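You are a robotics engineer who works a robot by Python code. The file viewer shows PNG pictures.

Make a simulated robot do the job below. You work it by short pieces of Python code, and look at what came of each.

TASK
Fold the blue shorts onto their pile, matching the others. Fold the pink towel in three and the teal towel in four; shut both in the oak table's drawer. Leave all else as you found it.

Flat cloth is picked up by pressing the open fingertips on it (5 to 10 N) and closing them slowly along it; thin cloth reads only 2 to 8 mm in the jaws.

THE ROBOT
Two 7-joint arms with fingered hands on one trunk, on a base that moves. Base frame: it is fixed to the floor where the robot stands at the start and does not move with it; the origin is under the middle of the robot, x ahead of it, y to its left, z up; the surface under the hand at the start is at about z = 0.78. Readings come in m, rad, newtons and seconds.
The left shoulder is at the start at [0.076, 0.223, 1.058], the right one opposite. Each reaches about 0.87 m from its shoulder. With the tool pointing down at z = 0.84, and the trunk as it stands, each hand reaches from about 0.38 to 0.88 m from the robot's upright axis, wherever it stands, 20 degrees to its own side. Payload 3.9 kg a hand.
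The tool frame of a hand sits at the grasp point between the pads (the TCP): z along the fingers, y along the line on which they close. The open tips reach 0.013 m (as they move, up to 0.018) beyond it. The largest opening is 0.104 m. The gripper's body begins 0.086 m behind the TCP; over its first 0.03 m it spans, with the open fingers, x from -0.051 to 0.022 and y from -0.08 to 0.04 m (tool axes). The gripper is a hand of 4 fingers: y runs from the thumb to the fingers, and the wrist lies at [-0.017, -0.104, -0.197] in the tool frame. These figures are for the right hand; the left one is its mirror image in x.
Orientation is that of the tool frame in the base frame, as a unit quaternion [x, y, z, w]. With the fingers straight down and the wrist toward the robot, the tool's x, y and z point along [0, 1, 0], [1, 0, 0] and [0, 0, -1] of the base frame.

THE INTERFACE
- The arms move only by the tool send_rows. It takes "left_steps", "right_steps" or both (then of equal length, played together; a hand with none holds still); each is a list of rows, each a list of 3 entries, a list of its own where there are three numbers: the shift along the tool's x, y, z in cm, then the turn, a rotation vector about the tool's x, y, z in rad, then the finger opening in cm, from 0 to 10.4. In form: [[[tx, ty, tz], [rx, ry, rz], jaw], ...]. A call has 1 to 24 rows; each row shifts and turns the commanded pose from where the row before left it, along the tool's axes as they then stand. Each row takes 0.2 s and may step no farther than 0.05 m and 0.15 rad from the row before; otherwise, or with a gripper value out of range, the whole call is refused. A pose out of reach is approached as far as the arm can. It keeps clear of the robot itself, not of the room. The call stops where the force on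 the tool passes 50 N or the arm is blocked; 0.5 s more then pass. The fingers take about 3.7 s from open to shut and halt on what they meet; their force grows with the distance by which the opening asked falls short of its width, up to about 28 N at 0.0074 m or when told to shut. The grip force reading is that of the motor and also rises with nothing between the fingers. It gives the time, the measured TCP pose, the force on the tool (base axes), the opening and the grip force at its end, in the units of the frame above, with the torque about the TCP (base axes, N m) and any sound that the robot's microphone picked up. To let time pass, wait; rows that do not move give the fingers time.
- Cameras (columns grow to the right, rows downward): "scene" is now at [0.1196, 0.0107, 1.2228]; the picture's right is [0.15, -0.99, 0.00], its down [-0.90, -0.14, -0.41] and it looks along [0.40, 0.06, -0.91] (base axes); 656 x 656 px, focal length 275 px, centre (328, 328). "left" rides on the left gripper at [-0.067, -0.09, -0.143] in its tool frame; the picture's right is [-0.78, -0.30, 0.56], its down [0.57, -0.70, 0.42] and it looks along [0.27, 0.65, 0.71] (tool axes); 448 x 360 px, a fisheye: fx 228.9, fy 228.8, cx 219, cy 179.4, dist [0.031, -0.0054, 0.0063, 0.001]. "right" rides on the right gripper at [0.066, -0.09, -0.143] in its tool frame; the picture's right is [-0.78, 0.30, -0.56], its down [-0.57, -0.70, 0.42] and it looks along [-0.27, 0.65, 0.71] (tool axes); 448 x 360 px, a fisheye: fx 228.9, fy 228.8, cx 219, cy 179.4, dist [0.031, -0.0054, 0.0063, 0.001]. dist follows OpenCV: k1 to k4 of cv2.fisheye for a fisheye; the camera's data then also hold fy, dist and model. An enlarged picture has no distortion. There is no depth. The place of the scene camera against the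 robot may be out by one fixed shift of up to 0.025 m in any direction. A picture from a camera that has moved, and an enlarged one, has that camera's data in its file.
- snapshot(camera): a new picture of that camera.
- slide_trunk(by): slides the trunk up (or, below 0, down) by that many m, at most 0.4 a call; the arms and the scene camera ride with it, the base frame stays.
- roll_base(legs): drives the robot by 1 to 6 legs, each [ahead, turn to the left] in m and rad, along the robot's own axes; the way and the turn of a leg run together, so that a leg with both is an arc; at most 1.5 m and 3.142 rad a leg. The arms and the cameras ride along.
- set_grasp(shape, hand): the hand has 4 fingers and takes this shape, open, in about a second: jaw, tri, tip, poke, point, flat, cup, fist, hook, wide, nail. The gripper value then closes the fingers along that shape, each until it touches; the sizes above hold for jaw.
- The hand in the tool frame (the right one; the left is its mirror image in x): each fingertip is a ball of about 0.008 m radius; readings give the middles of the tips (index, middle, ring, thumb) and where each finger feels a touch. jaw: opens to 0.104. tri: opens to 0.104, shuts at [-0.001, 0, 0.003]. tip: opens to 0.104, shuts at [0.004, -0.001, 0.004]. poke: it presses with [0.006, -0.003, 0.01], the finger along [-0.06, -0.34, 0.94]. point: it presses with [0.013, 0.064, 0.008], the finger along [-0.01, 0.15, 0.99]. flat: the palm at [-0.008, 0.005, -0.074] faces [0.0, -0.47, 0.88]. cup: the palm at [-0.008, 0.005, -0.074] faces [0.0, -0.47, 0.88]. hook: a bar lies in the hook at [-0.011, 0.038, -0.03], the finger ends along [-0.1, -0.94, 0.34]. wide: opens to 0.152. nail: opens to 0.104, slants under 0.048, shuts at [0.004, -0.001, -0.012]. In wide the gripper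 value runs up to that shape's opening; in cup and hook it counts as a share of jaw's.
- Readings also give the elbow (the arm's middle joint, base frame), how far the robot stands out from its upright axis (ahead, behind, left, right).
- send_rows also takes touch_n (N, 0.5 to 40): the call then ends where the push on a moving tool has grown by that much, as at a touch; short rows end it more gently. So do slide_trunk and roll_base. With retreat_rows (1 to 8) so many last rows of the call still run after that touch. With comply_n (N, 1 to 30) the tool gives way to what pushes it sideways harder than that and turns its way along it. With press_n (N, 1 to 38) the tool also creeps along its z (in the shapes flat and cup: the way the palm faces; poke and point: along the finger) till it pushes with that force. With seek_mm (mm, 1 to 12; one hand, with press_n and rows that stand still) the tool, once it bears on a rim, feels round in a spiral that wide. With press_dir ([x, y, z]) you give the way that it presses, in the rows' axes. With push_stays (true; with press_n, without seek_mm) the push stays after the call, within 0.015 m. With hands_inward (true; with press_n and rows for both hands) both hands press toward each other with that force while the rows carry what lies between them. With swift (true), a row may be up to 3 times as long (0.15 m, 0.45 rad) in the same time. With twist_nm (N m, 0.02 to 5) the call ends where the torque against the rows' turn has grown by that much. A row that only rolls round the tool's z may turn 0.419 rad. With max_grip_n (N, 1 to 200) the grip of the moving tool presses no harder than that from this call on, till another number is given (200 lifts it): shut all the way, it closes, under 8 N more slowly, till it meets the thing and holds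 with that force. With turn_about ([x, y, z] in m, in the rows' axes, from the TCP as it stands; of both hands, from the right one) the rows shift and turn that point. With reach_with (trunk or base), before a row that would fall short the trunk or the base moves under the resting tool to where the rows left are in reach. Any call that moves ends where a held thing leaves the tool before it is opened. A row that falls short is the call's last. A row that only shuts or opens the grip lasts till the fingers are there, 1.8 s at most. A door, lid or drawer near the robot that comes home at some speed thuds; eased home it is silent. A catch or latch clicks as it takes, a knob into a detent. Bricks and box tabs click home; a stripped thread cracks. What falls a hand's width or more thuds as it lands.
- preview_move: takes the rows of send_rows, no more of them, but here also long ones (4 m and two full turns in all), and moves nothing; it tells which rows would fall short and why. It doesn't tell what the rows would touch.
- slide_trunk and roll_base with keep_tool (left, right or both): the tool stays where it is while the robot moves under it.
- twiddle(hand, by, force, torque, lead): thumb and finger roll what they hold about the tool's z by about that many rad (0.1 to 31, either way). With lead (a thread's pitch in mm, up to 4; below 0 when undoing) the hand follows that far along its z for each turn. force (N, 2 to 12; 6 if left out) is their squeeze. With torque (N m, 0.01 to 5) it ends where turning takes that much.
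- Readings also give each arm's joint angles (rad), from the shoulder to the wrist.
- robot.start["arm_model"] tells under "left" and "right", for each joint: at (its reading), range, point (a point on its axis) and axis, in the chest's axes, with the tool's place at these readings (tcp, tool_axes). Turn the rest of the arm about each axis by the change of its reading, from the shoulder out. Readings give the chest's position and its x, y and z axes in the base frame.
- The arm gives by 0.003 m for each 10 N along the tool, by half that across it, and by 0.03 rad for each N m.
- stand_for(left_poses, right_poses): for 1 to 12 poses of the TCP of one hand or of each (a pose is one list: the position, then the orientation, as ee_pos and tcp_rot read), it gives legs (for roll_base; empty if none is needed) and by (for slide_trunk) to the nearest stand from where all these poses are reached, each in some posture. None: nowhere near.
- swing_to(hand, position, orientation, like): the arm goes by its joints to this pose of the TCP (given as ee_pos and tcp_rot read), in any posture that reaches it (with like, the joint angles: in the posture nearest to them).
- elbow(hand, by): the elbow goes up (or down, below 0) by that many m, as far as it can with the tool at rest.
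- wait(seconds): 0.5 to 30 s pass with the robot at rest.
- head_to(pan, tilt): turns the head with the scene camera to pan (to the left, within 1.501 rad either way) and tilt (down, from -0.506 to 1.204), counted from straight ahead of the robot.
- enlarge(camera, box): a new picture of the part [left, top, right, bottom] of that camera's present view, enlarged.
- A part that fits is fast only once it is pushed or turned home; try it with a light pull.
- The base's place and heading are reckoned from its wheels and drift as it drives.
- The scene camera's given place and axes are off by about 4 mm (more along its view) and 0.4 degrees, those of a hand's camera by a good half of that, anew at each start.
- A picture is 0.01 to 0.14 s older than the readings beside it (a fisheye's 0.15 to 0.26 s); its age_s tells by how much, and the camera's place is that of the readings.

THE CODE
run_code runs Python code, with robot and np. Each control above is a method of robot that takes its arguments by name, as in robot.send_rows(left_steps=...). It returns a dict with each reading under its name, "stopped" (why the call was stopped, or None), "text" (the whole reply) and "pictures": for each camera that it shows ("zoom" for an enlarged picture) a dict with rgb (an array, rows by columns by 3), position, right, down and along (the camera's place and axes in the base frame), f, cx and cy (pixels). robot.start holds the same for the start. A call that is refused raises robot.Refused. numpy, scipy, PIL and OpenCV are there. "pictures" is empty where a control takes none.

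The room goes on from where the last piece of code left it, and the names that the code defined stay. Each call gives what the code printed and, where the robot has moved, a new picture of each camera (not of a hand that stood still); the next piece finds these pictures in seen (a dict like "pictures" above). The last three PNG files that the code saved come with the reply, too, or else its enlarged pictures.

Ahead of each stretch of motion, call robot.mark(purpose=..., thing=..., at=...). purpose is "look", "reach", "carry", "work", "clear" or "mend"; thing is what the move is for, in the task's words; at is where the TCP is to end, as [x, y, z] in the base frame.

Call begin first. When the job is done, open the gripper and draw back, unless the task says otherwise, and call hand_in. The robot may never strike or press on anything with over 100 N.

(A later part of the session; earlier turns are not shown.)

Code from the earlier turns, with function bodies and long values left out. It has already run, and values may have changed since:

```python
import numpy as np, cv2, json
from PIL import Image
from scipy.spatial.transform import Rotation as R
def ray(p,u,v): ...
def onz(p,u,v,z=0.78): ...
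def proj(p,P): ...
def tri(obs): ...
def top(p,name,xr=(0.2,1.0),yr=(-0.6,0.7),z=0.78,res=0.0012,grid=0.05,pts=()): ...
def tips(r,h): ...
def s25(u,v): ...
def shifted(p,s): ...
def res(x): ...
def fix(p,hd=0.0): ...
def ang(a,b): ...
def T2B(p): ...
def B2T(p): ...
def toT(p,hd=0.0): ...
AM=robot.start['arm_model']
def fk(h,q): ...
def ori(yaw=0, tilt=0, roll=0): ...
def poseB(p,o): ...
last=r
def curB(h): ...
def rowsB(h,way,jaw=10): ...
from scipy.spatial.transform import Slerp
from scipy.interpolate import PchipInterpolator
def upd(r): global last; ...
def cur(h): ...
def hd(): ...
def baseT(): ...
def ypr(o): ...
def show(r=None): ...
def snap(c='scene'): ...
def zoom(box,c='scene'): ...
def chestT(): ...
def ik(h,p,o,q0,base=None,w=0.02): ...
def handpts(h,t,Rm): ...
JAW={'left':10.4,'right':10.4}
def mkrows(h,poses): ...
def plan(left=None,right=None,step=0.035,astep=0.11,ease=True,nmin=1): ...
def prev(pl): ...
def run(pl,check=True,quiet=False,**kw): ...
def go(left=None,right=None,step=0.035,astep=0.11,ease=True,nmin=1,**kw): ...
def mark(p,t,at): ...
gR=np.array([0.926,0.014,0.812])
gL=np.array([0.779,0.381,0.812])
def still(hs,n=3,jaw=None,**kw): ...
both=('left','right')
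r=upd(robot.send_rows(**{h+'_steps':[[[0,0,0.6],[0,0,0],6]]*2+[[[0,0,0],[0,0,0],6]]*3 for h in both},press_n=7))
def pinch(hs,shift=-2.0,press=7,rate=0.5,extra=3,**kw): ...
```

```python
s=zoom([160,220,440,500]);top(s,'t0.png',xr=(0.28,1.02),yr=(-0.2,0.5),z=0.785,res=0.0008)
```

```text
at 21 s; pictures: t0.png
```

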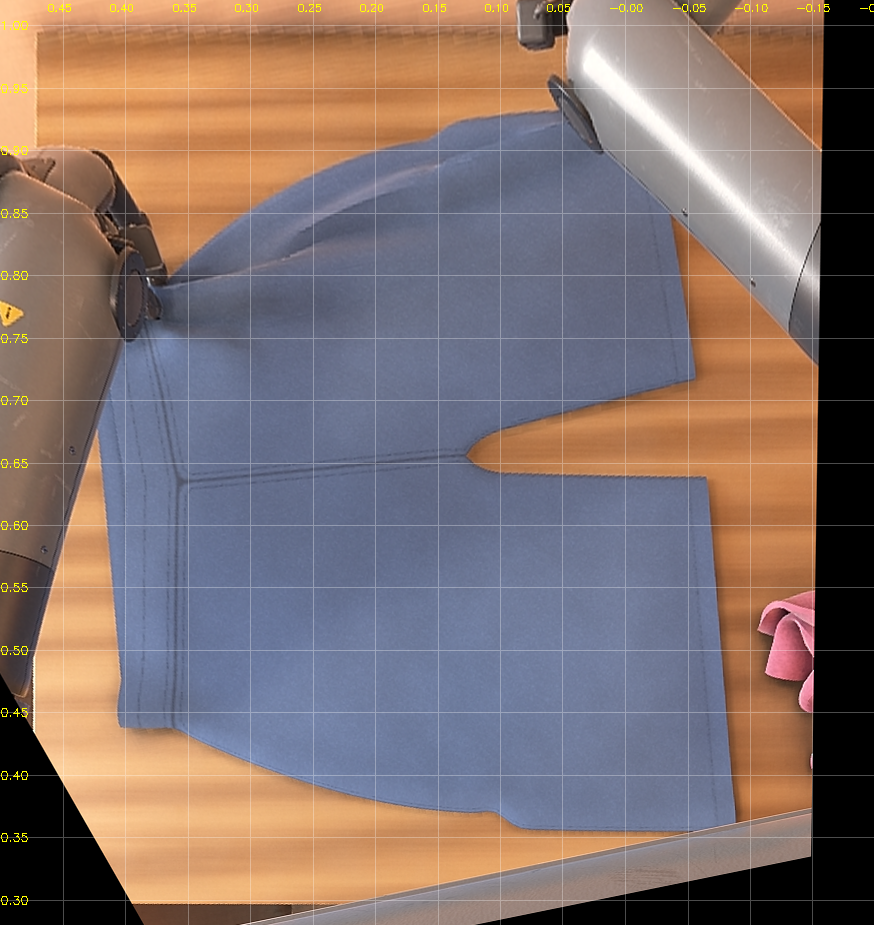

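```python
b0=baseT()
for back in (0.15,0.22,0.3):
    b=[b0[0]-back*np.cos(np.radians(b0[2])),b0[1]-back*np.sin(np.radians(b0[2])),b0[2],1.207]
    for h,p,t in (('right',[0.43,-0.037,0.825],50),('right',[0.33,-0.045,0.83],50),('left',[0.50,0.35,0.825],45),('left',[0.40,0.34,0.83],45),('right',[0.667,-0.012,0.97],25),('left',[0.63,0.364,0.9],25)):
        q,e,ea,P=ik(h,p,ori(6,t),np.array(last[h+'_joint angles']),base=b);print(back,h,p,q.round(2),round(e,4),round(ea,3),'elb',P[3].round(2),'wr',P[5].round(2))
```

```text
0.15 right [0.43, -0.037, 0.825] [ 0.07  0.87 -1.35  1.93 -1.33 -1.42  2.05] 0.0 0.001 elb [ 0.2  -0.39  1.  ] wr [ 0.22 -0.08  0.87]
0.15 right [0.33, -0.045, 0.83] [ 0.02  0.87 -1.59  1.99 -1.46 -1.64  2.03] 0.0 0.001 elb [ 0.18 -0.4   1.  ] wr [ 0.12 -0.08  0.88]
0.15 left [0.5, 0.35, 0.825] [-0.37  0.13 -0.18  1.9  -0.03 -0.1   0.11] 0.0 0.001 elb [-0.05  0.25  0.93] wr [0.29 0.34 0.89]
0.15 left [0.4, 0.34, 0.83] [-0.09  1.33 -0.99  1.96 -1.4  -0.92  2.47] 0.0001 0.003 elb [-0.01  0.51  1.11] wr [0.19 0.33 0.9 ]
0.15 right [0.667, -0.012, 0.97] [ 0.34  0.46 -0.55  1.95 -0.22 -1.21  0.9 ] 0.0 0.0 elb [ 0.27 -0.28  0.97] wr [ 0.49 -0.05  1.1 ]
0.15 left [0.63, 0.364, 0.9] [ 0.24  0.52 -0.36  1.75  0.1  -0.77  0.55] 0.0 0.0 elb [0.11 0.38 0.97] wr [0.45 0.36 1.03]
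0.22 right [0.43, -0.037, 0.825] [ 0.13  0.81 -1.23  1.83 -1.25 -1.28  2.03] 0.0 0.001 elb [ 0.15 -0.39  0.99] wr [ 0.22 -0.08  0.87]
0.22 right [0.33, -0.045, 0.83] [ 0.06  0.85 -1.42  1.96 -1.37 -1.49  2.02] 0.0 0.001 elb [ 0.12 -0.41  1.  ] wr [ 0.12 -0.08  0.88]
0.22 left [0.5, 0.35, 0.825] [-0.14  0.12 -0.14  1.7  -0.02 -0.12  0.13] 0.0 0.001 elb [-0.05  0.25  0.92] wr [0.29 0.34 0.89]
0.22 left [0.4, 0.34, 0.83] [-0.46  0.17 -0.19  1.98 -0.01 -0.08  0.11] 0.0 0.001 elb [-0.14  0.24  0.94] wr [0.19 0.33 0.9 ]
0.22 right [0.667, -0.012, 0.97] [ 0.52  0.43 -0.55  1.68 -0.15 -1.11  0.9 ] 0.0 0.0 elb [ 0.25 -0.27  0.99] wr [ 0.49 -0.05  1.1 ]
0.22 left [0.63, 0.364, 0.9] [ 0.46  0.49 -0.4   1.46  0.16 -0.69  0.53] 0.0 0.0 elb [0.11 0.37 0.99] wr [0.45 0.36 1.03]
0.3 right [0.43, -0.037, 0.825] [ 0.24  0.72 -1.13  1.66 -1.17 -1.13  2.03] 0.0 0.001 elb [ 0.1  -0.38  0.98] wr [ 0.22 -0.08  0.87]
0.3 right [0.33, -0.045, 0.83] [ 0.12  0.8  -1.27  1.87 -1.26 -1.33  2.  ] 0.0 0.001 elb [ 0.06 -0.4   0.99] wr [ 0.12 -0.08  0.88]
0.3 left [0.5, 0.35, 0.825] [ 0.13  0.12 -0.09  1.42  0.02 -0.1   0.11] 0.0 0.001 elb [-0.05  0.25  0.93] wr [0.29 0.34 0.89]
0.3 left [0.4, 0.34, 0.83] [-0.2   0.16 -0.15  1.77 -0.01 -0.13  0.14] 0.0 0.001 elb [-0.15  0.24  0.92] wr [0.19 0.33 0.9 ]
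0.3 right [0.667, -0.012, 0.97] [ 0.74  0.38 -0.57  1.31 -0.08 -0.95  0.92] 0.0 0.0 elb [ 0.22 -0.25  1.03] wr [ 0.49 -0.05  1.1 ]
0.3 left [0.63, 0.364, 0.9] [ 0.75  0.43 -0.47  1.    0.28 -0.53  0.46] 0.0 0.0 elb [0.1  0.33 1.04] wr [0.45 0.36 1.03]
at 21 s; pictures: none, as the robot has not moved
```

```python
mark('work','fold the blue shorts leg onto leg',[0.43,-0.037,0.825])
go(left=[([0.748,0.379,0.84],ori(6,5)),([0.715,0.380,0.882],ori(6,18))],right=[([0.885,0.014,0.87],ori(6,5)),([0.805,0.010,0.972],ori(6,18))],step=0.025)
show(robot.roll_base(legs=[[-0.16,0]]))
```

```text
t 23.4 stopped None base [ 0.164  0.034 11.626] chest z 1.207 {}
  left [0.714 0.381 0.877] [ 6.2 17.5  0.3] F [ 0.4 -0.8 -0.4] w 0.0059 g 28.3 q [ 0.11  0.6  -0.39  1.93  0.13 -0.92  0.59] elb [0.22 0.43 0.97]
  right [0.806 0.009 0.967] [ 5.9 17.6 -0.2] F [-0.1  0.7 -0.4] w 0.0071 g 28.1 q [ 0.39  0.51 -0.55  1.97 -0.05 -1.34  0.88] elb [ 0.44 -0.26  0.98]
   ["left joints allow a turn about the tool's z of: [4.014, -2.443]", "right joints allow a turn about the tool's z of: [1.571, -4.189]"]
t 25.3 stopped None base [7.0000e-03 1.0000e-03 1.1454e+01] chest z 1.2071 {}
  left [0.556 0.348 0.878] [ 6.1 17.5  0.3] F [ 0.2 -0.5 -0.6] w 0.0059 g 28.0 q [ 0.11  0.6  -0.39  1.93  0.13 -0.92  0.59] elb [0.06 0.4  0.97]
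  right [ 0.648 -0.023  0.968] [ 5.9 17.6 -0.2] F [-0.2  0.4 -0.7] w 0.0071 g 27.6 q [ 0.39  0.51 -0.55  1.97 -0.05 -1.34  0.87] elb [ 0.28 -0.29  0.98]
at 25 s; pictures: scene, right, left
```

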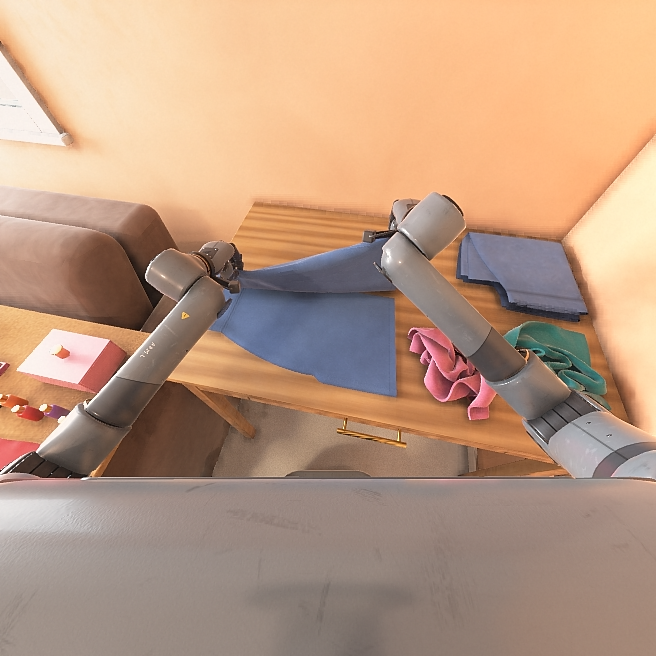

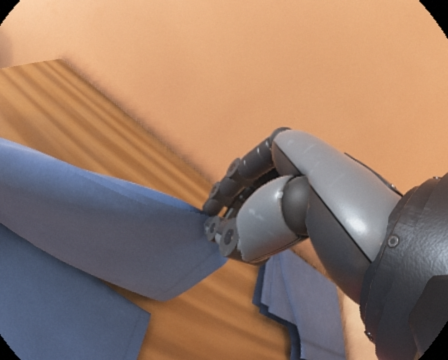

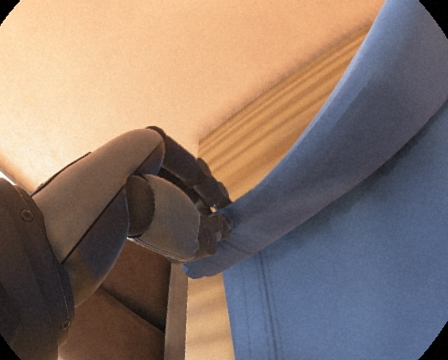

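```python
s=zoom([195,195,425,425]);Image.fromarray(s['rgb']).save('z.png');top(s,'t0.png',xr=(0.28,1.02),yr=(-0.2,0.5),z=0.785,res=0.001)
zl=zoom([100,60,400,360],'left');Image.fromarray(zl['rgb']).save('zl.png')
```

```text
at 26 s; pictures: z.png, t0.png, zl.png
```

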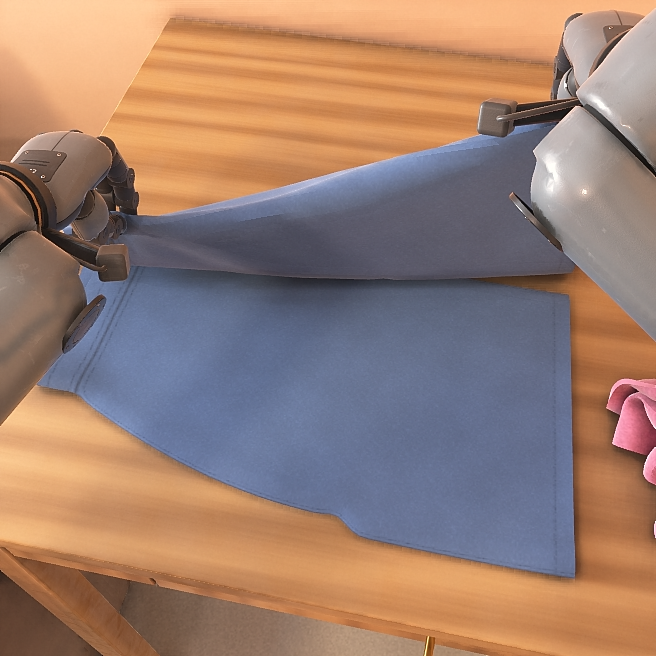

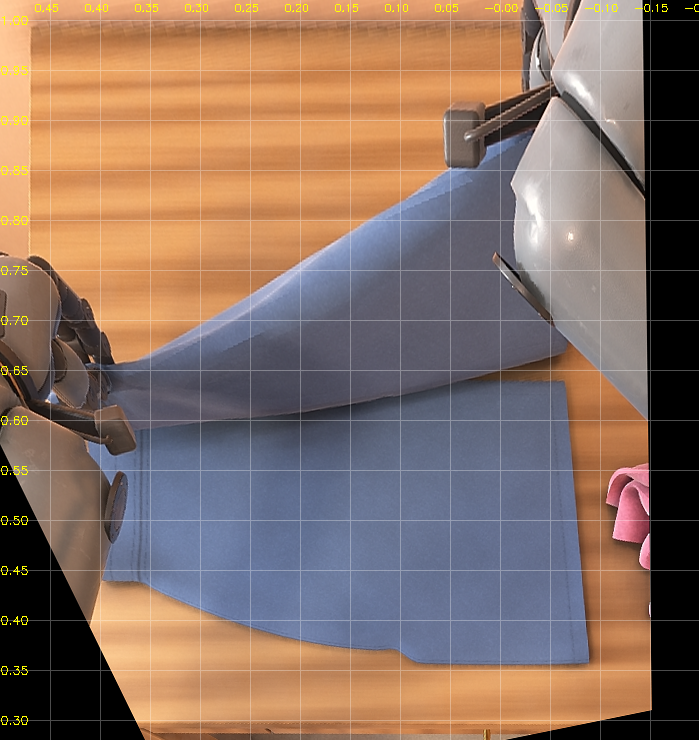

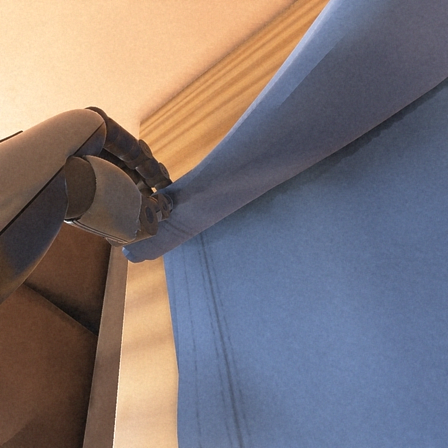

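```python
go(left=[([0.532,0.352,0.868],ori(6,38)),([0.508,0.351,0.835],ori(6,55))],right=[([0.53,-0.027,0.925],ori(6,38)),([0.435,-0.037,0.835],ori(6,55))],step=0.025,astep=0.08)
s=snap();top(s,'t0.png',xr=(0.2,0.8),yr=(-0.2,0.5),z=0.79,res=0.001)
```

```text
t 28.8 stopped None base [7.0000e-03 1.0000e-03 1.1454e+01] chest z 1.2071 {}
  left [0.509 0.351 0.834] [ 6.3 55.  -0.3] F [ 0.4 -1.4 -0.8] w 0.0056 g 28.2 q [-0.3   0.02 -0.08  1.69 -0.45  0.23  0.45] elb [-0.03  0.22  0.92]
  right [ 0.436 -0.037  0.834] [ 5.6 55.1  0.5] F [ 0.5  1.5 -0.1] w 0.0067 g 28.1 q [-0.29  0.66 -0.91  1.86 -1.69 -1.08  2.08] elb [ 0.08 -0.37  0.97]
   ["left joints allow a turn about the tool's z of: [5.411, -0.175]", "right joints allow a turn about the tool's z of: [1.745, -5.411]"]
at 29 s; pictures: scene, right, left, t0.png
```

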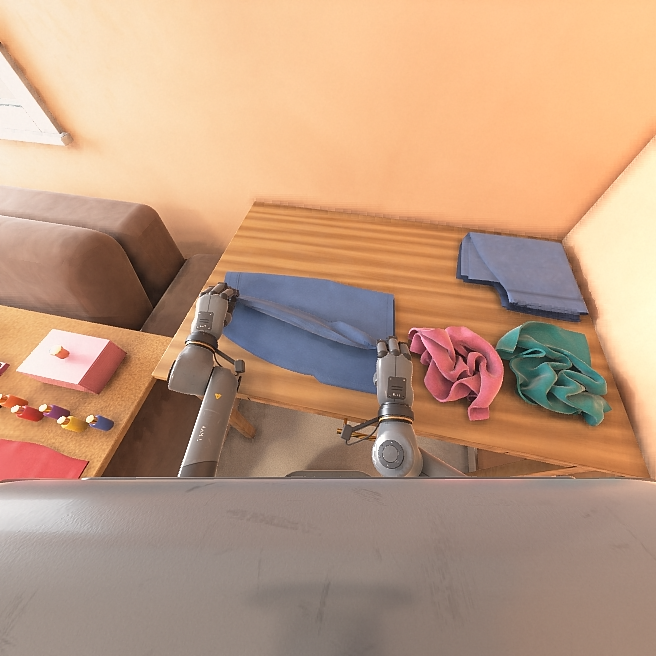

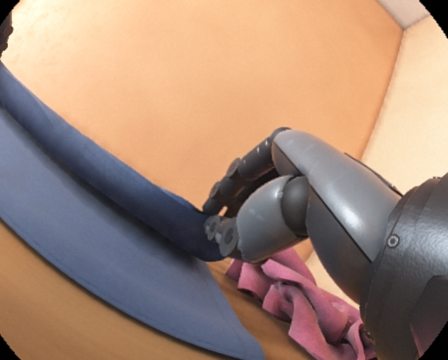

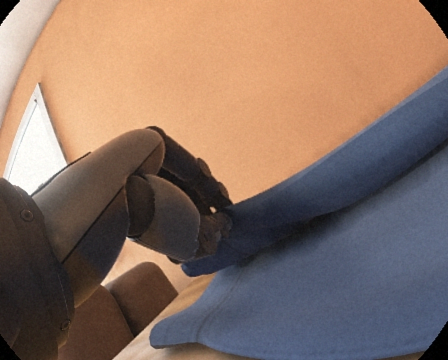

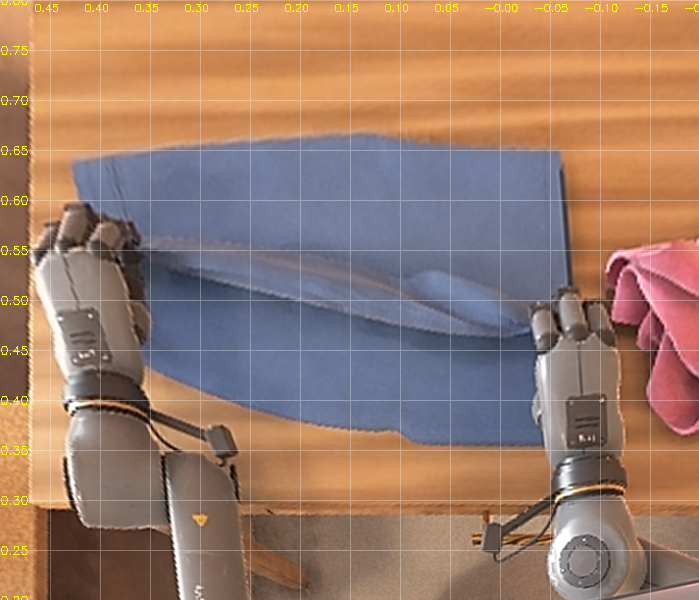

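```python
s=zoom([195,230,425,460]);Image.fromarray(s['rgb']).save('z.png')
zl=zoom([0,30,300,330],'right');Image.fromarray(zl['rgb']).save('zl.png')
```

```text
at 29 s; pictures: z.png, zl.png
```

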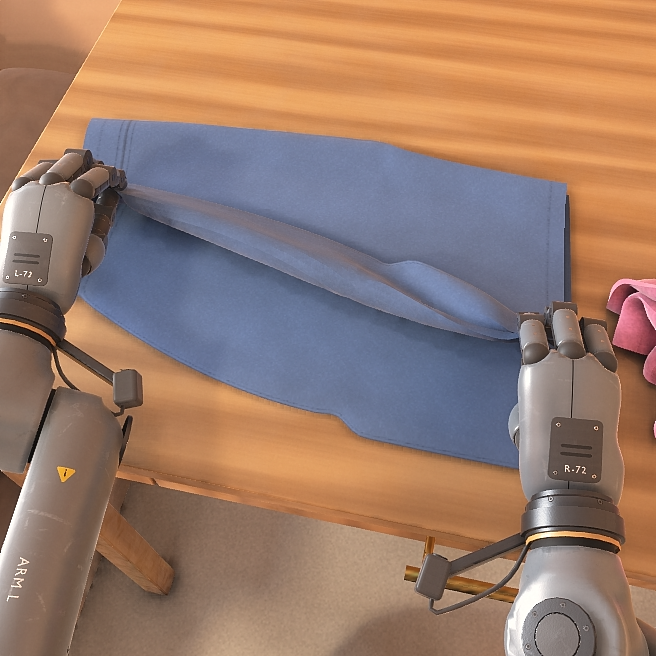

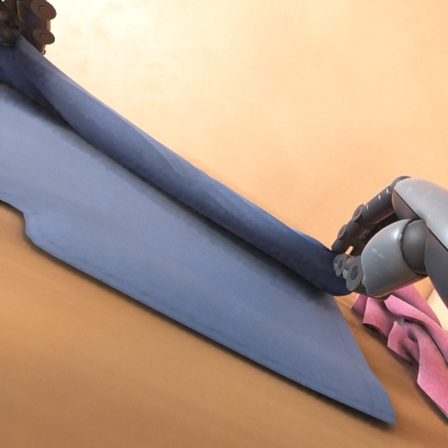

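```python
pl_,_=cur('left');pr_,_=cur('right');d=np.array([-np.cos(np.radians(6)),-np.sin(np.radians(6)),0])
mark('clear','blue shorts: let go and unroll the edge',pr_+d*0.11)
still(both,5,jaw=2.8)
go(left=[(pl_+d*0.04+[0,0,-0.006],None,2.8),(pl_+d*0.11+[0,0,-0.006],None,3.2)],right=[(pr_+d*0.04+[0,0,-0.006],None,2.8),(pr_+d*0.12+[0,0,-0.006],None,3.2)],step=0.015)
s=zoom([195,230,425,460]);Image.fromarray(s['rgb']).save('z.png')
```

```text
t 33.5 stopped None base [7.0000e-03 1.0000e-03 1.1454e+01] chest z 1.2071 {}
  left [0.4   0.34  0.827] [ 6.2 54.9 -0.3] F [ 0.4 -0.7 -0.6] w 0.0312 g 0.0 q [-0.65  0.03 -0.12  1.89 -0.45  0.37  0.44] elb [-0.12  0.19  0.96]
  right [ 0.316 -0.049  0.828] [ 5.6 54.9  0.4] F [ 0.3  0.7 -0.3] w 0.0305 g 0.0 q [-0.48  0.74 -1.06  1.91 -1.88 -1.27  2.14] elb [ 0.03 -0.39  1.  ]
   ["left joints allow a turn about the tool's z of: [5.411, 0.0]", "right joints allow a turn about the tool's z of: [1.571, -1.571]"]
at 33 s; pictures: scene, right, left, z.png
```

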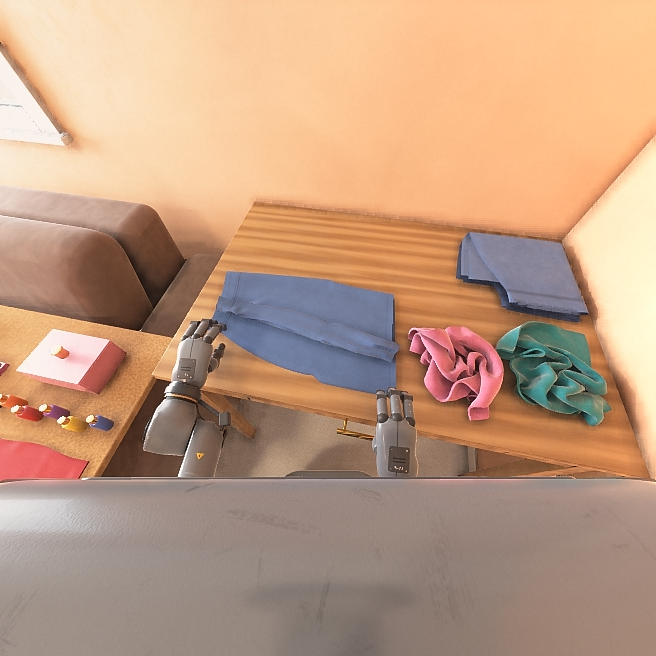

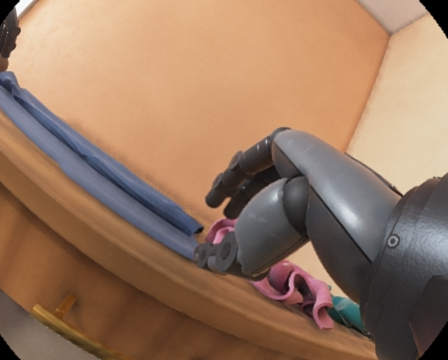

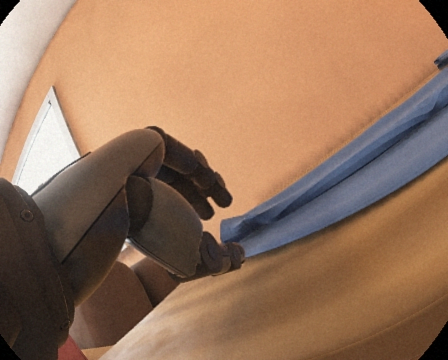

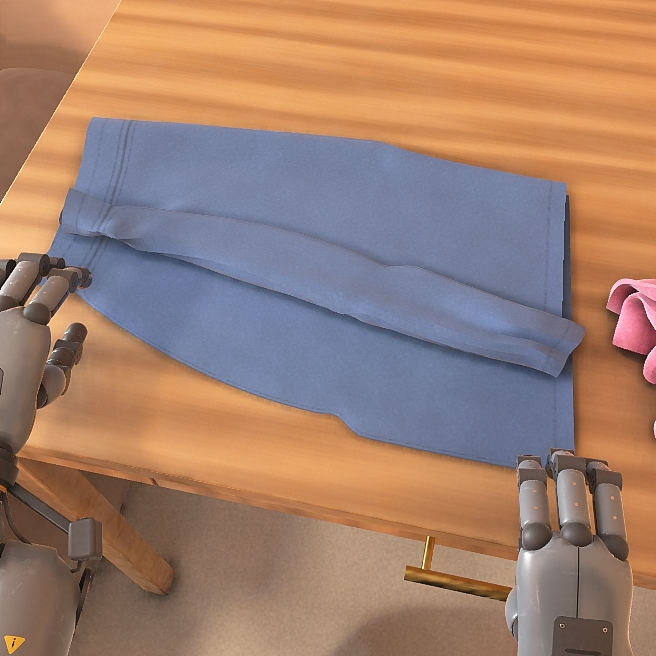

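```python
top(s,'t0.png',xr=(0.28,0.72),yr=(-0.15,0.5),z=0.795,res=0.0006)
zl=zoom([190,130,448,330],'left');Image.fromarray(zl['rgb']).save('zl.png')
zr=zoom([60,140,240,300],'right');Image.fromarray(zr['rgb']).save('zr.png')
```

```text
at 33 s; pictures: t0.png, zl.png, zr.png
```

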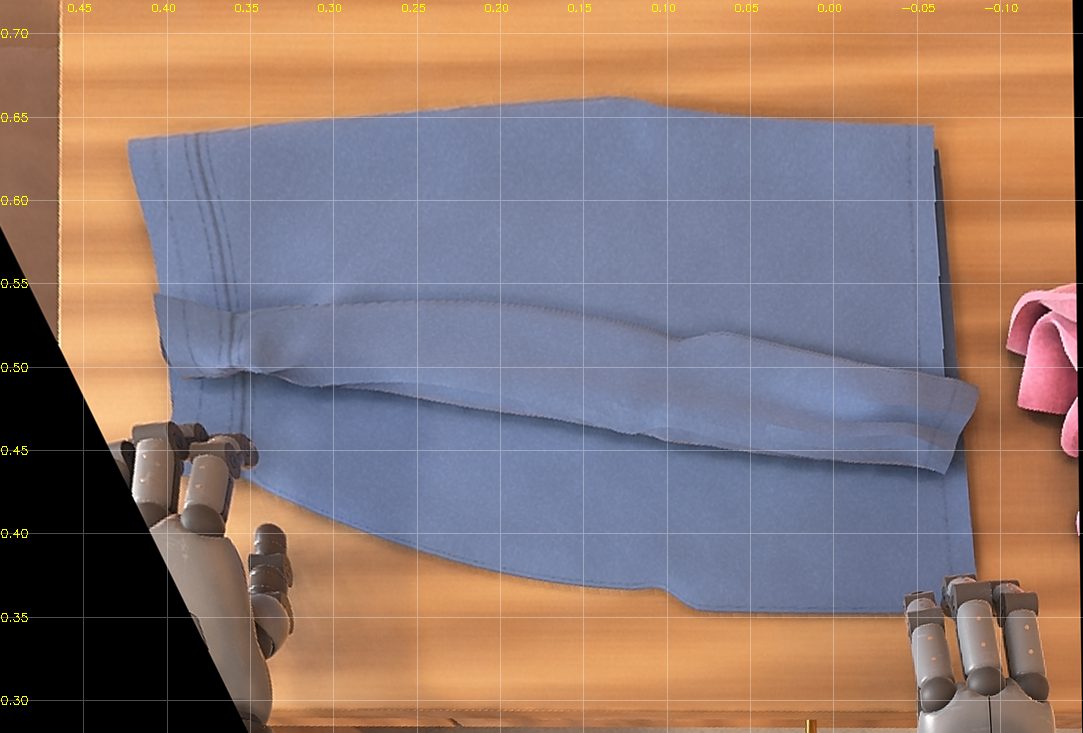

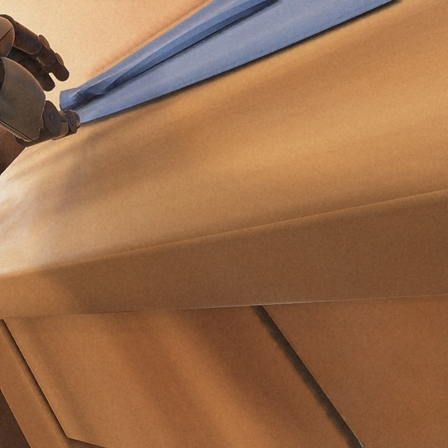

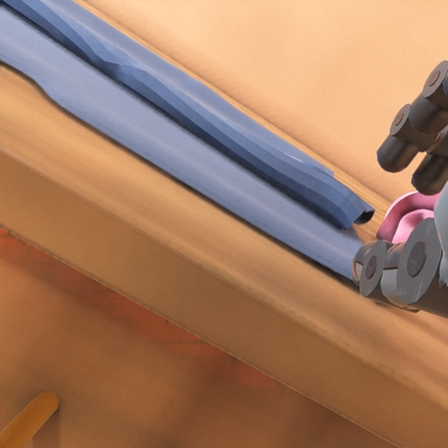

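```python
mark('mend','blue shorts: stroke the turned-over edge open',[0.54,0.0,0.804])
pl=plan(left=[([0.44,0.32,0.87],ori(6,35),1.0),([0.555,0.295,0.845],ori(6,5),0.5),([0.572,0.29,0.805],ori(6,0),0.5)],
   right=[([0.38,-0.03,0.87],ori(6,35),1.0),([0.515,0.0,0.845],ori(6,5),0.5),([0.535,0.005,0.805],ori(6,0),0.5)])
print(prev(pl));run(pl)
print(last['left_fingertips'],last['right_fingertips'])
```

```text
['every row is in reach']
t 36.1 stopped None base [7.0000e-03 1.0000e-03 1.1454e+01] chest z 1.2068 {}
  left [0.573 0.29  0.806] [ 6.  -0.1  0.3] F [-0.2  0.   0.2] w 0.0068 g 0.0 q [ 0.33  0.48 -0.55  1.68  0.24 -1.14  0.59] elb [0.13 0.37 0.97]
  right [0.536 0.005 0.804] [ 6.3 -0.1 -0.5] F [-0.4 -0.1  0.3] w 0.0054 g 0.1 q [ 0.1   0.27 -0.64  1.89 -0.19 -1.35  0.82] elb [ 0.18 -0.25  0.93]
   ["left joints allow a turn about the tool's z of: [2.094, -2.269]", "right joints allow a turn about the tool's z of: [0.873, -4.189]"]
[[-0.0077, 0.0097, 0.0025], [0.0109, 0.0097, 0.0037], [0.0298, 0.0113, -0.0005], [-0.0001, -0.0111, 0.0016]] [[0.0084, 0.0092, 0.004], [-0.0108, 0.0099, 0.0029], [-0.0298, 0.0114, 0.0003], [0.0004, -0.0119, 0.0024]]
at 36 s; pictures: scene, right, left
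```

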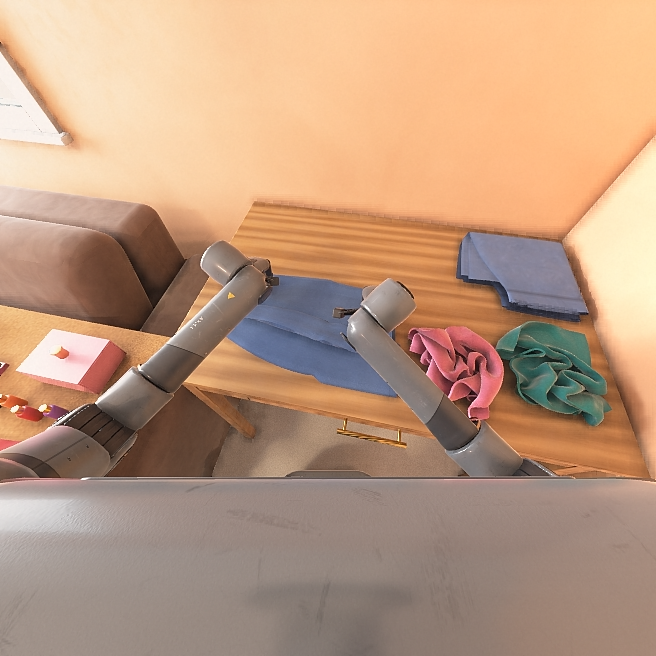

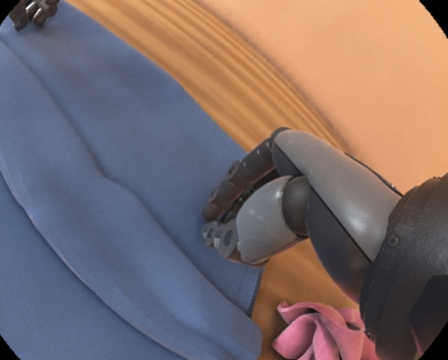

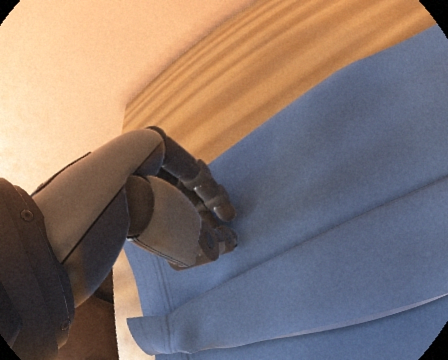

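```python
pl_,_=cur('left');pr_,_=cur('right');pl_[2]=pr_[2]=0.803
go(left=[(pl_+d*0.015,None),(pl_+d*0.09,None)],right=[(pr_+d*0.015,None),(pr_+d*0.09,None)],step=0.012)
s=zoom([195,230,425,460]);Image.fromarray(s['rgb']).save('z.png')
```

```text
t 38.3 stopped None base [7.0000e-03 1.0000e-03 1.1454e+01] chest z 1.2071 {}
  left [0.482 0.281 0.802] [6.  0.1 0.3] F [0.4 0.3 0.4] w 0.007 g 0.0 q [ 0.06  0.57 -0.55  1.99  0.14 -1.17  0.65] elb [0.04 0.38 0.96]
  right [ 0.446 -0.004  0.803] [ 6.3  0.1 -0.5] F [-0.1  0.3 -0.2] w 0.0052 g 0.0 q [-0.14  0.32 -0.76  2.11 -0.36 -1.37  0.88] elb [ 0.11 -0.28  0.93]
   ["left joints allow a turn about the tool's z of: [4.014, -1.745]", "right joints allow a turn about the tool's z of: [0.873, -4.712]"]
at 38 s; pictures: scene, right, left, z.png
```

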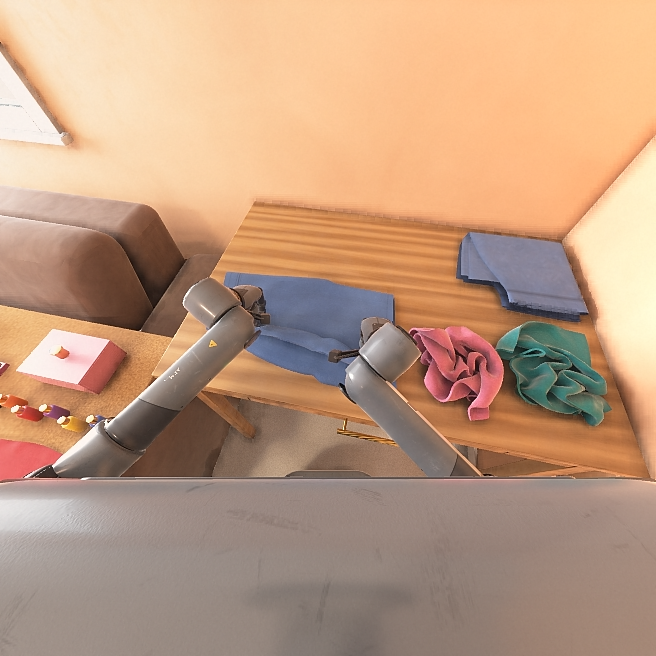

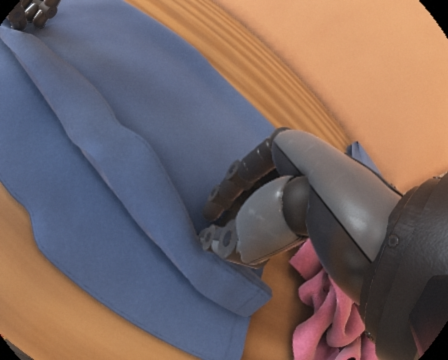

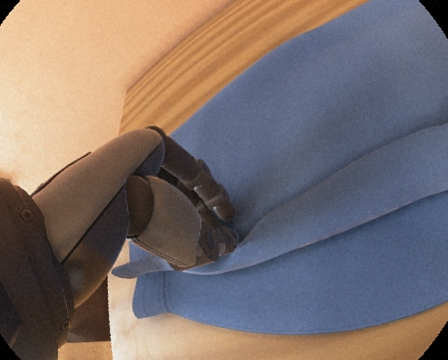

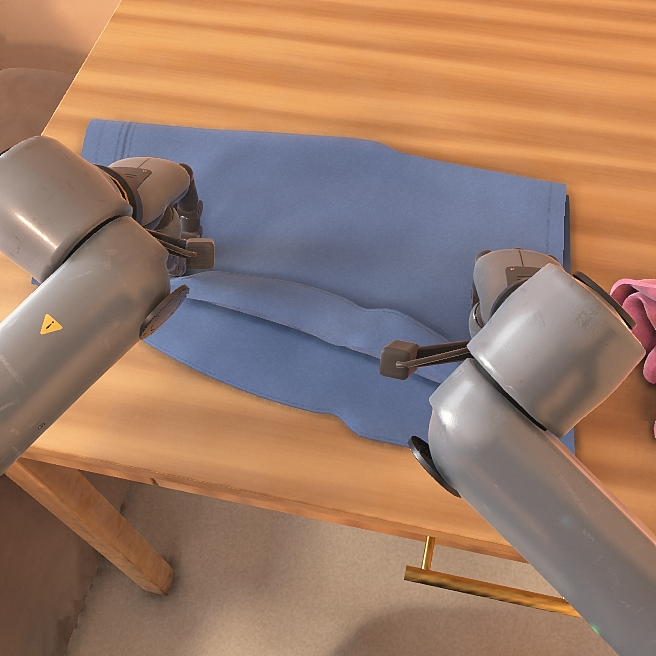

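```python
pl_,_=cur('left');pr_,_=cur('right');pl_[2]=pr_[2]=0.803
go(left=[(pl_+d*0.085,None)],right=[(pr_+d*0.09,None)],step=0.012)
s=zoom([195,230,425,460]);Image.fromarray(s['rgb']).save('z.png')
```

```text
t 41.0 stopped None base [7.0000e-03 1.0000e-03 1.1454e+01] chest z 1.2072 {}
  left [0.399 0.272 0.803] [6.  0.1 0.3] F [0.  0.1 0. ] w 0.007 g 0.1 q [-0.21  0.64 -0.55  2.23  0.02 -1.16  0.68] elb [-0.04  0.38  0.97]
  right [ 0.357 -0.013  0.803] [ 6.3  0.2 -0.5] F [-0.2  0.1  0.2] w 0.0052 g 0.1 q [-0.36  0.4  -0.92  2.26 -0.57 -1.35  0.97] elb [ 0.05 -0.31  0.94]
   ["left joints allow a turn about the tool's z of: [4.363, -1.571]", "right joints allow a turn about the tool's z of: [0.873, -5.934]"]
at 41 s; pictures: scene, right, left, z.png
```

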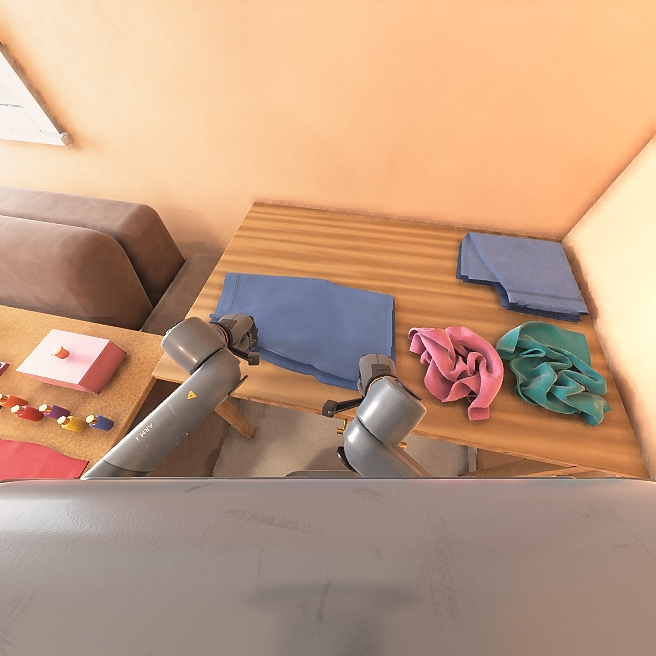

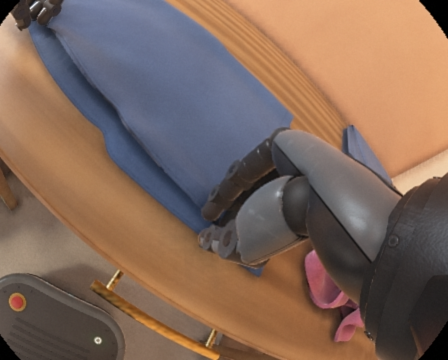

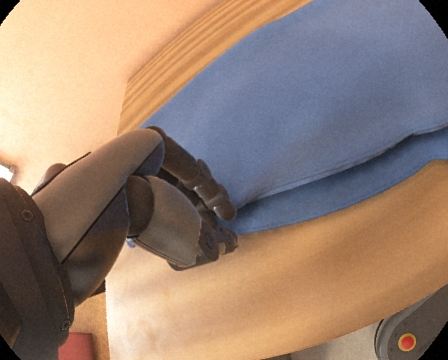

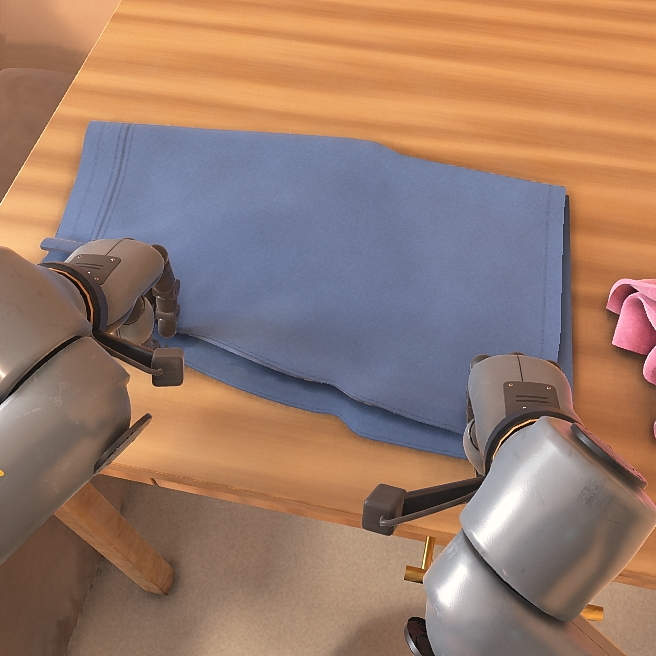

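```python
s=zoom([190,280,280,370]);Image.fromarray(s['rgb']).save('z.png')
def ikm(h,p,o,base):
    best=None
    for q0 in ([0.3,0.6,-0.5,1.7,0.2,-1.1,0.6],[0.3,0.3,-0.2,1.7,1.0,-1.0,-0.8],[0.6,1.1,-1.0,1.7,-0.5,-0.8,2.0]):
        q,e,ea,P=ik(h,p,o,np.array(q0),base=base,w=0.01);rg=np.array(AM[h]['range'])
        m=np.minimum(q-rg[:,0],rg[:,1]-q).min();sc=e*100+ea*10-min(m,0.4)
        if best is None or sc<best[0]: best=(sc,q,e,ea,P,m)
    return best
for b in ([0.06,0.0,20,1.207],[0.08,-0.05,30,1.207],[0.08,-0.05,30,1.30],[0.12,-0.1,40,1.30]):
    print(b)
    for h,p,y in (('left',[0.39,-0.05,0.8],96),('left',[0.39,-0.05,0.8],55),('left',[0.39,-0.05,0.8],-84),('right',[0.61,-0.03,0.8],96),('left',[0.36,0.38,0.81],96),('left',[0.36,0.38,0.81],-84),('right',[0.57,0.39,0.81],96),('left',[0.40,0.15,0.81],96),('right',[0.62,0.17,0.81],96)):
        sc,q,e,ea,P,m=ikm(h,p,ori(y),b);print('  ',h,p,y,q.round(2),'err %.3f %.2f margin %.2f'%(e,ea,m),'elb',P[3].round(2))
```

```text
[0.06, 0.0, 20, 1.207]
   left [0.39, -0.05, 0.8] 96 [-0.12 -0.35 -1.27  1.43 -0.7  -1.96  2.34] err 0.008 0.28 margin 0.05 elb [0.08 0.11 0.95]
   left [0.39, -0.05, 0.8] 55 [-0.   -0.3  -1.34  1.43 -0.7  -1.92  1.79] err 0.000 0.00 margin 0.09 elb [0.09 0.13 0.94]
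   left [0.39, -0.05, 0.8] -84 [ 0.24  0.13 -1.06  1.93  0.64 -1.37 -0.57] err 0.000 0.00 margin 0.53 elb [0.13 0.27 0.93]
   right [0.61, -0.03, 0.8] 96 [ 0.17  0.58 -0.21  1.8   1.15 -1.43 -0.95] err 0.000 0.00 margin 0.58 elb [ 0.33 -0.3   0.97]
   left [0.36, 0.38, 0.81] 96 [-0.21 -0.09 -0.34  1.97 -0.8  -1.75  1.42] err 0.000 0.00 margin 0.26 elb [0.03 0.19 0.92]
   left [0.36, 0.38, 0.81] -84 [ 0.74  1.42 -1.36  1.65 -0.88  0.95  1.27] err 0.000 0.00 margin 0.86 elb [0.07 0.53 1.18]
   right [0.57, 0.39, 0.81] 96 [ 1.1  -0.15 -0.8   0.64  1.09 -0.92 -0.63] err 0.000 0.00 margin 0.25 elb [0.4  0.01 1.08]
   left [0.4, 0.15, 0.81] 96 [-0.2  -0.34 -0.81  1.63 -1.01 -1.96  1.82] err 0.000 0.00 margin 0.05 elb [0.06 0.11 0.94]
   right [0.62, 0.17, 0.81] 96 [ 0.54  0.27 -0.46  1.47  0.92 -1.32 -0.74] err 0.000 0.00 margin 0.67 elb [ 0.39 -0.17  0.98]
[0.08, -0.05, 30, 1.207]
   left [0.39, -0.05, 0.8] 96 [-0.21 -0.35 -1.32  1.43 -0.82 -1.96  2.19] err 0.005 0.18 margin 0.05 elb [0.06 0.05 0.95]
   left [0.39, -0.05, 0.8] 55 [-0.08 -0.21 -1.4   1.55 -0.77 -1.84  1.65] err 0.000 0.00 margin 0.16 elb [0.06 0.09 0.93]
   left [0.39, -0.05, 0.8] -84 [ 0.27  0.16 -1.1   1.96  0.74 -1.41 -0.67] err 0.000 0.00 margin 0.55 elb [0.1  0.24 0.93]
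   right [0.61, -0.03, 0.8] 96 [-0.02  0.6  -0.1   1.96  1.09 -1.38 -0.84] err 0.000 0.00 margin 0.55 elb [ 0.35 -0.34  0.97]
   left [0.36, 0.38, 0.81] 96 [-0.09 -0.06 -0.35  1.88 -0.73 -1.69  1.33] err 0.000 0.00 margin 0.32 elb [0.04 0.16 0.92]
   left [0.36, 0.38, 0.81] -84 [ 0.91  1.23 -1.45  1.44 -0.89  1.11  1.19] err 0.000 0.00 margin 0.90 elb [0.06 0.47 1.16]
   right [0.57, 0.39, 0.81] 96 [ 1.03  0.03 -0.88  0.83  1.06 -0.88 -0.41] err 0.000 0.00 margin 0.43 elb [ 0.45 -0.02  1.07]
   left [0.4, 0.15, 0.81] 96 [-0.12 -0.23 -0.88  1.67 -0.89 -1.96  1.76] err 0.000 0.00 margin 0.05 elb [0.06 0.09 0.93]
   right [0.62, 0.17, 0.81] 96 [ 0.42  0.33 -0.4   1.61  0.85 -1.3  -0.62] err 0.000 0.00 margin 0.71 elb [ 0.42 -0.19  0.97]
[0.08, -0.05, 30, 1.3]
   left [0.39, -0.05, 0.8] 96 [ 0.11 -0.35 -1.39  1.11 -0.33 -1.96  2.51] err 0.001 0.06 margin 0.05 elb [0.12 0.08 1.04]
   left [0.39, -0.05, 0.8] 55 [ 0.14 -0.13 -1.53  1.36 -0.46 -1.76  1.97] err 0.000 0.00 margin 0.25 elb [0.1  0.14 1.02]
   left [0.39, -0.05, 0.8] -84 [ 0.19  0.12 -1.11  1.71  0.7  -1.24 -0.87] err 0.000 0.00 margin 0.52 elb [0.09 0.22 1.02]
   right [0.61, -0.03, 0.8] 96 [-0.02  0.54 -0.2   1.72  1.06 -1.2  -1.  ] err 0.000 0.00 margin 0.79 elb [ 0.34 -0.32  1.05]
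   left [0.36, 0.38, 0.81] 96 [-0.05  0.23 -0.55  1.69 -0.47 -1.61  1.7 ] err 0.000 0.00 margin 0.39 elb [0.01 0.23 1.01]
   left [0.36, 0.38, 0.81] -84 [ 0.83  1.04 -1.53  1.2  -0.84  1.03  1.03] err 0.000 0.00 margin 0.98 elb [0.09 0.45 1.21]
   right [0.57, 0.39, 0.81] 96 [ 1.12 -0.14 -1.22  0.37  1.54 -0.54 -0.68] err 0.005 0.08 margin 0.26 elb [0.41 0.02 1.17]
   left [0.4, 0.15, 0.81] 96 [-0.08 -0.14 -0.9   1.46 -0.73 -1.81  1.98] err 0.000 0.00 margin 0.20 elb [0.06 0.12 1.02]
   right [0.62, 0.17, 0.81] 96 [ 0.4   0.26 -0.44  1.35  0.84 -1.11 -0.78] err 0.000 0.00 margin 0.66 elb [ 0.4  -0.18  1.05]
[0.12, -0.1, 40, 1.3]
   left [0.39, -0.05, 0.8] 96 [-0.12 -0.3  -1.37  1.19 -0.65 -1.91  2.28] err 0.000 0.00 margin 0.10 elb [0.09 0.01 1.03]
   left [0.39, -0.05, 0.8] 55 [-0.12 -0.03 -1.46  1.49 -0.76 -1.59  1.71] err 0.000 0.00 margin 0.37 elb [0.03 0.07 1.01]
   left [0.39, -0.05, 0.8] -84 [ 0.19  0.19 -1.15  1.79  0.77 -1.3  -0.97] err 0.000 0.00 margin 0.59 elb [0.07 0.18 1.02]
   right [0.61, -0.03, 0.8] 96 [-0.23  0.51 -0.13  1.91  0.95 -1.13 -0.88] err 0.000 0.00 margin 0.60 elb [ 0.37 -0.36  1.05]
   left [0.36, 0.38, 0.81] 96 [ 0.32  0.67 -1.03  1.73  0.04 -1.61  2.03] err 0.000 0.00 margin 0.40 elb [0.02 0.3  1.08]
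   left [0.36, 0.38, 0.81] -84 [ 0.93  0.86 -1.59  0.97 -0.83  1.18  0.9 ] err 0.000 0.00 margin 0.83 elb [0.1  0.39 1.2 ]
   right [0.57, 0.39, 0.81] 96 [ 1.05 -0.07 -0.99  0.43  1.25 -0.61 -0.53] err 0.000 0.01 margin 0.33 elb [0.45 0.01 1.16]
   left [0.4, 0.15, 0.81] 96 [-0.12 -0.09 -0.93  1.52 -0.76 -1.72  1.84] err 0.000 0.00 margin 0.29 elb [0.05 0.07 1.01]
   right [0.62, 0.17, 0.81] 96 [ 0.24  0.29 -0.38  1.52  0.72 -1.09 -0.63] err 0.000 0.00 margin 0.69 elb [ 0.44 -0.21  1.03]
at 41 s; pictures: z.png
```

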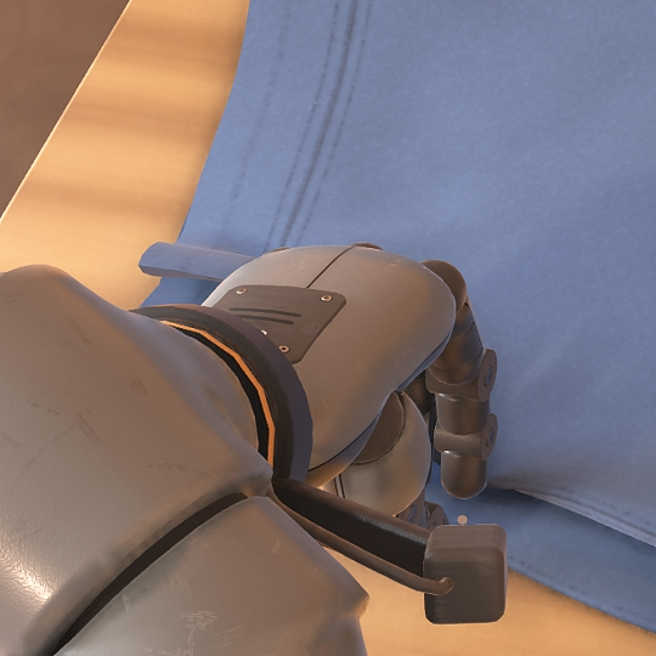

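```python
mark('mend','blue shorts: stroke the waist corner flat',[0.415,0.372,0.803])
pl_,_=cur('left');pr_,_=cur('right')
go(left=[(pl_+[0.01,0.003,0.045],None),([0.50,0.33,0.86],None),([0.532,0.378,0.835],None),([0.52,0.381,0.804],None)],
   right=[(pr_+[0.005,0,0.05],None),([0.46,-0.03,0.90],ori(35),2.5),([0.51,-0.04,0.92],ori(50),3.5),([0.53,-0.05,0.92],ori(58),4.0)])
go(left=[([0.415,0.371,0.803],None)],right=[([0.57,-0.06,0.92],ori(90),5.0)],step=0.012)
s=zoom([195,230,425,460]);Image.fromarray(s['rgb']).save('z.png')
```

```text
t 43.7 stopped None base [7.0000e-03 1.0000e-03 1.1454e+01] chest z 1.207 {}
  left [0.52  0.381 0.804] [6.  0.2 0.4] F [0.5 0.4 1.1] w 0.007 g 0.2 q [ 0.14  0.66 -0.39  1.81  0.39 -1.07  0.46] elb [0.07 0.41 0.98]
  right [ 0.531 -0.051  0.92 ] [58.   0.1  0.4] F [-0.3 -0.   0. ] w 0.0394 g 0.1 q [ 0.18  0.59 -0.27  2.2   0.81 -1.44 -0.11] elb [ 0.23 -0.34  0.97]
   ["left joints allow a turn about the tool's z of: [3.491, -2.967]", "right joints allow a turn about the tool's z of: [1.745, -3.491]"]
t 46.0 stopped None base [7.0000e-03 1.0000e-03 1.1454e+01] chest z 1.2069 {}
  left [0.415 0.371 0.804] [5.8 0.1 0.4] F [ 1.3 -0.   1.5] w 0.0061 g 0.0 q [-0.21  0.73 -0.3   2.13  0.31 -1.04  0.49] elb [-0.04  0.41  0.99]
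  right [ 0.57 -0.06  0.92] [89.9  0.1  0.1] F [-0.1  0.1  0.2] w 0.0491 g 0.1 q [ 0.42  0.65 -0.24  1.87  1.28 -1.55 -0.72] elb [ 0.29 -0.33  1.01]
   ["left joints allow a turn about the tool's z of: [3.84, -1.92]", "right joints allow a turn about the tool's z of: [2.443, -2.618]"]
at 46 s; pictures: scene, right, left, z.png
```

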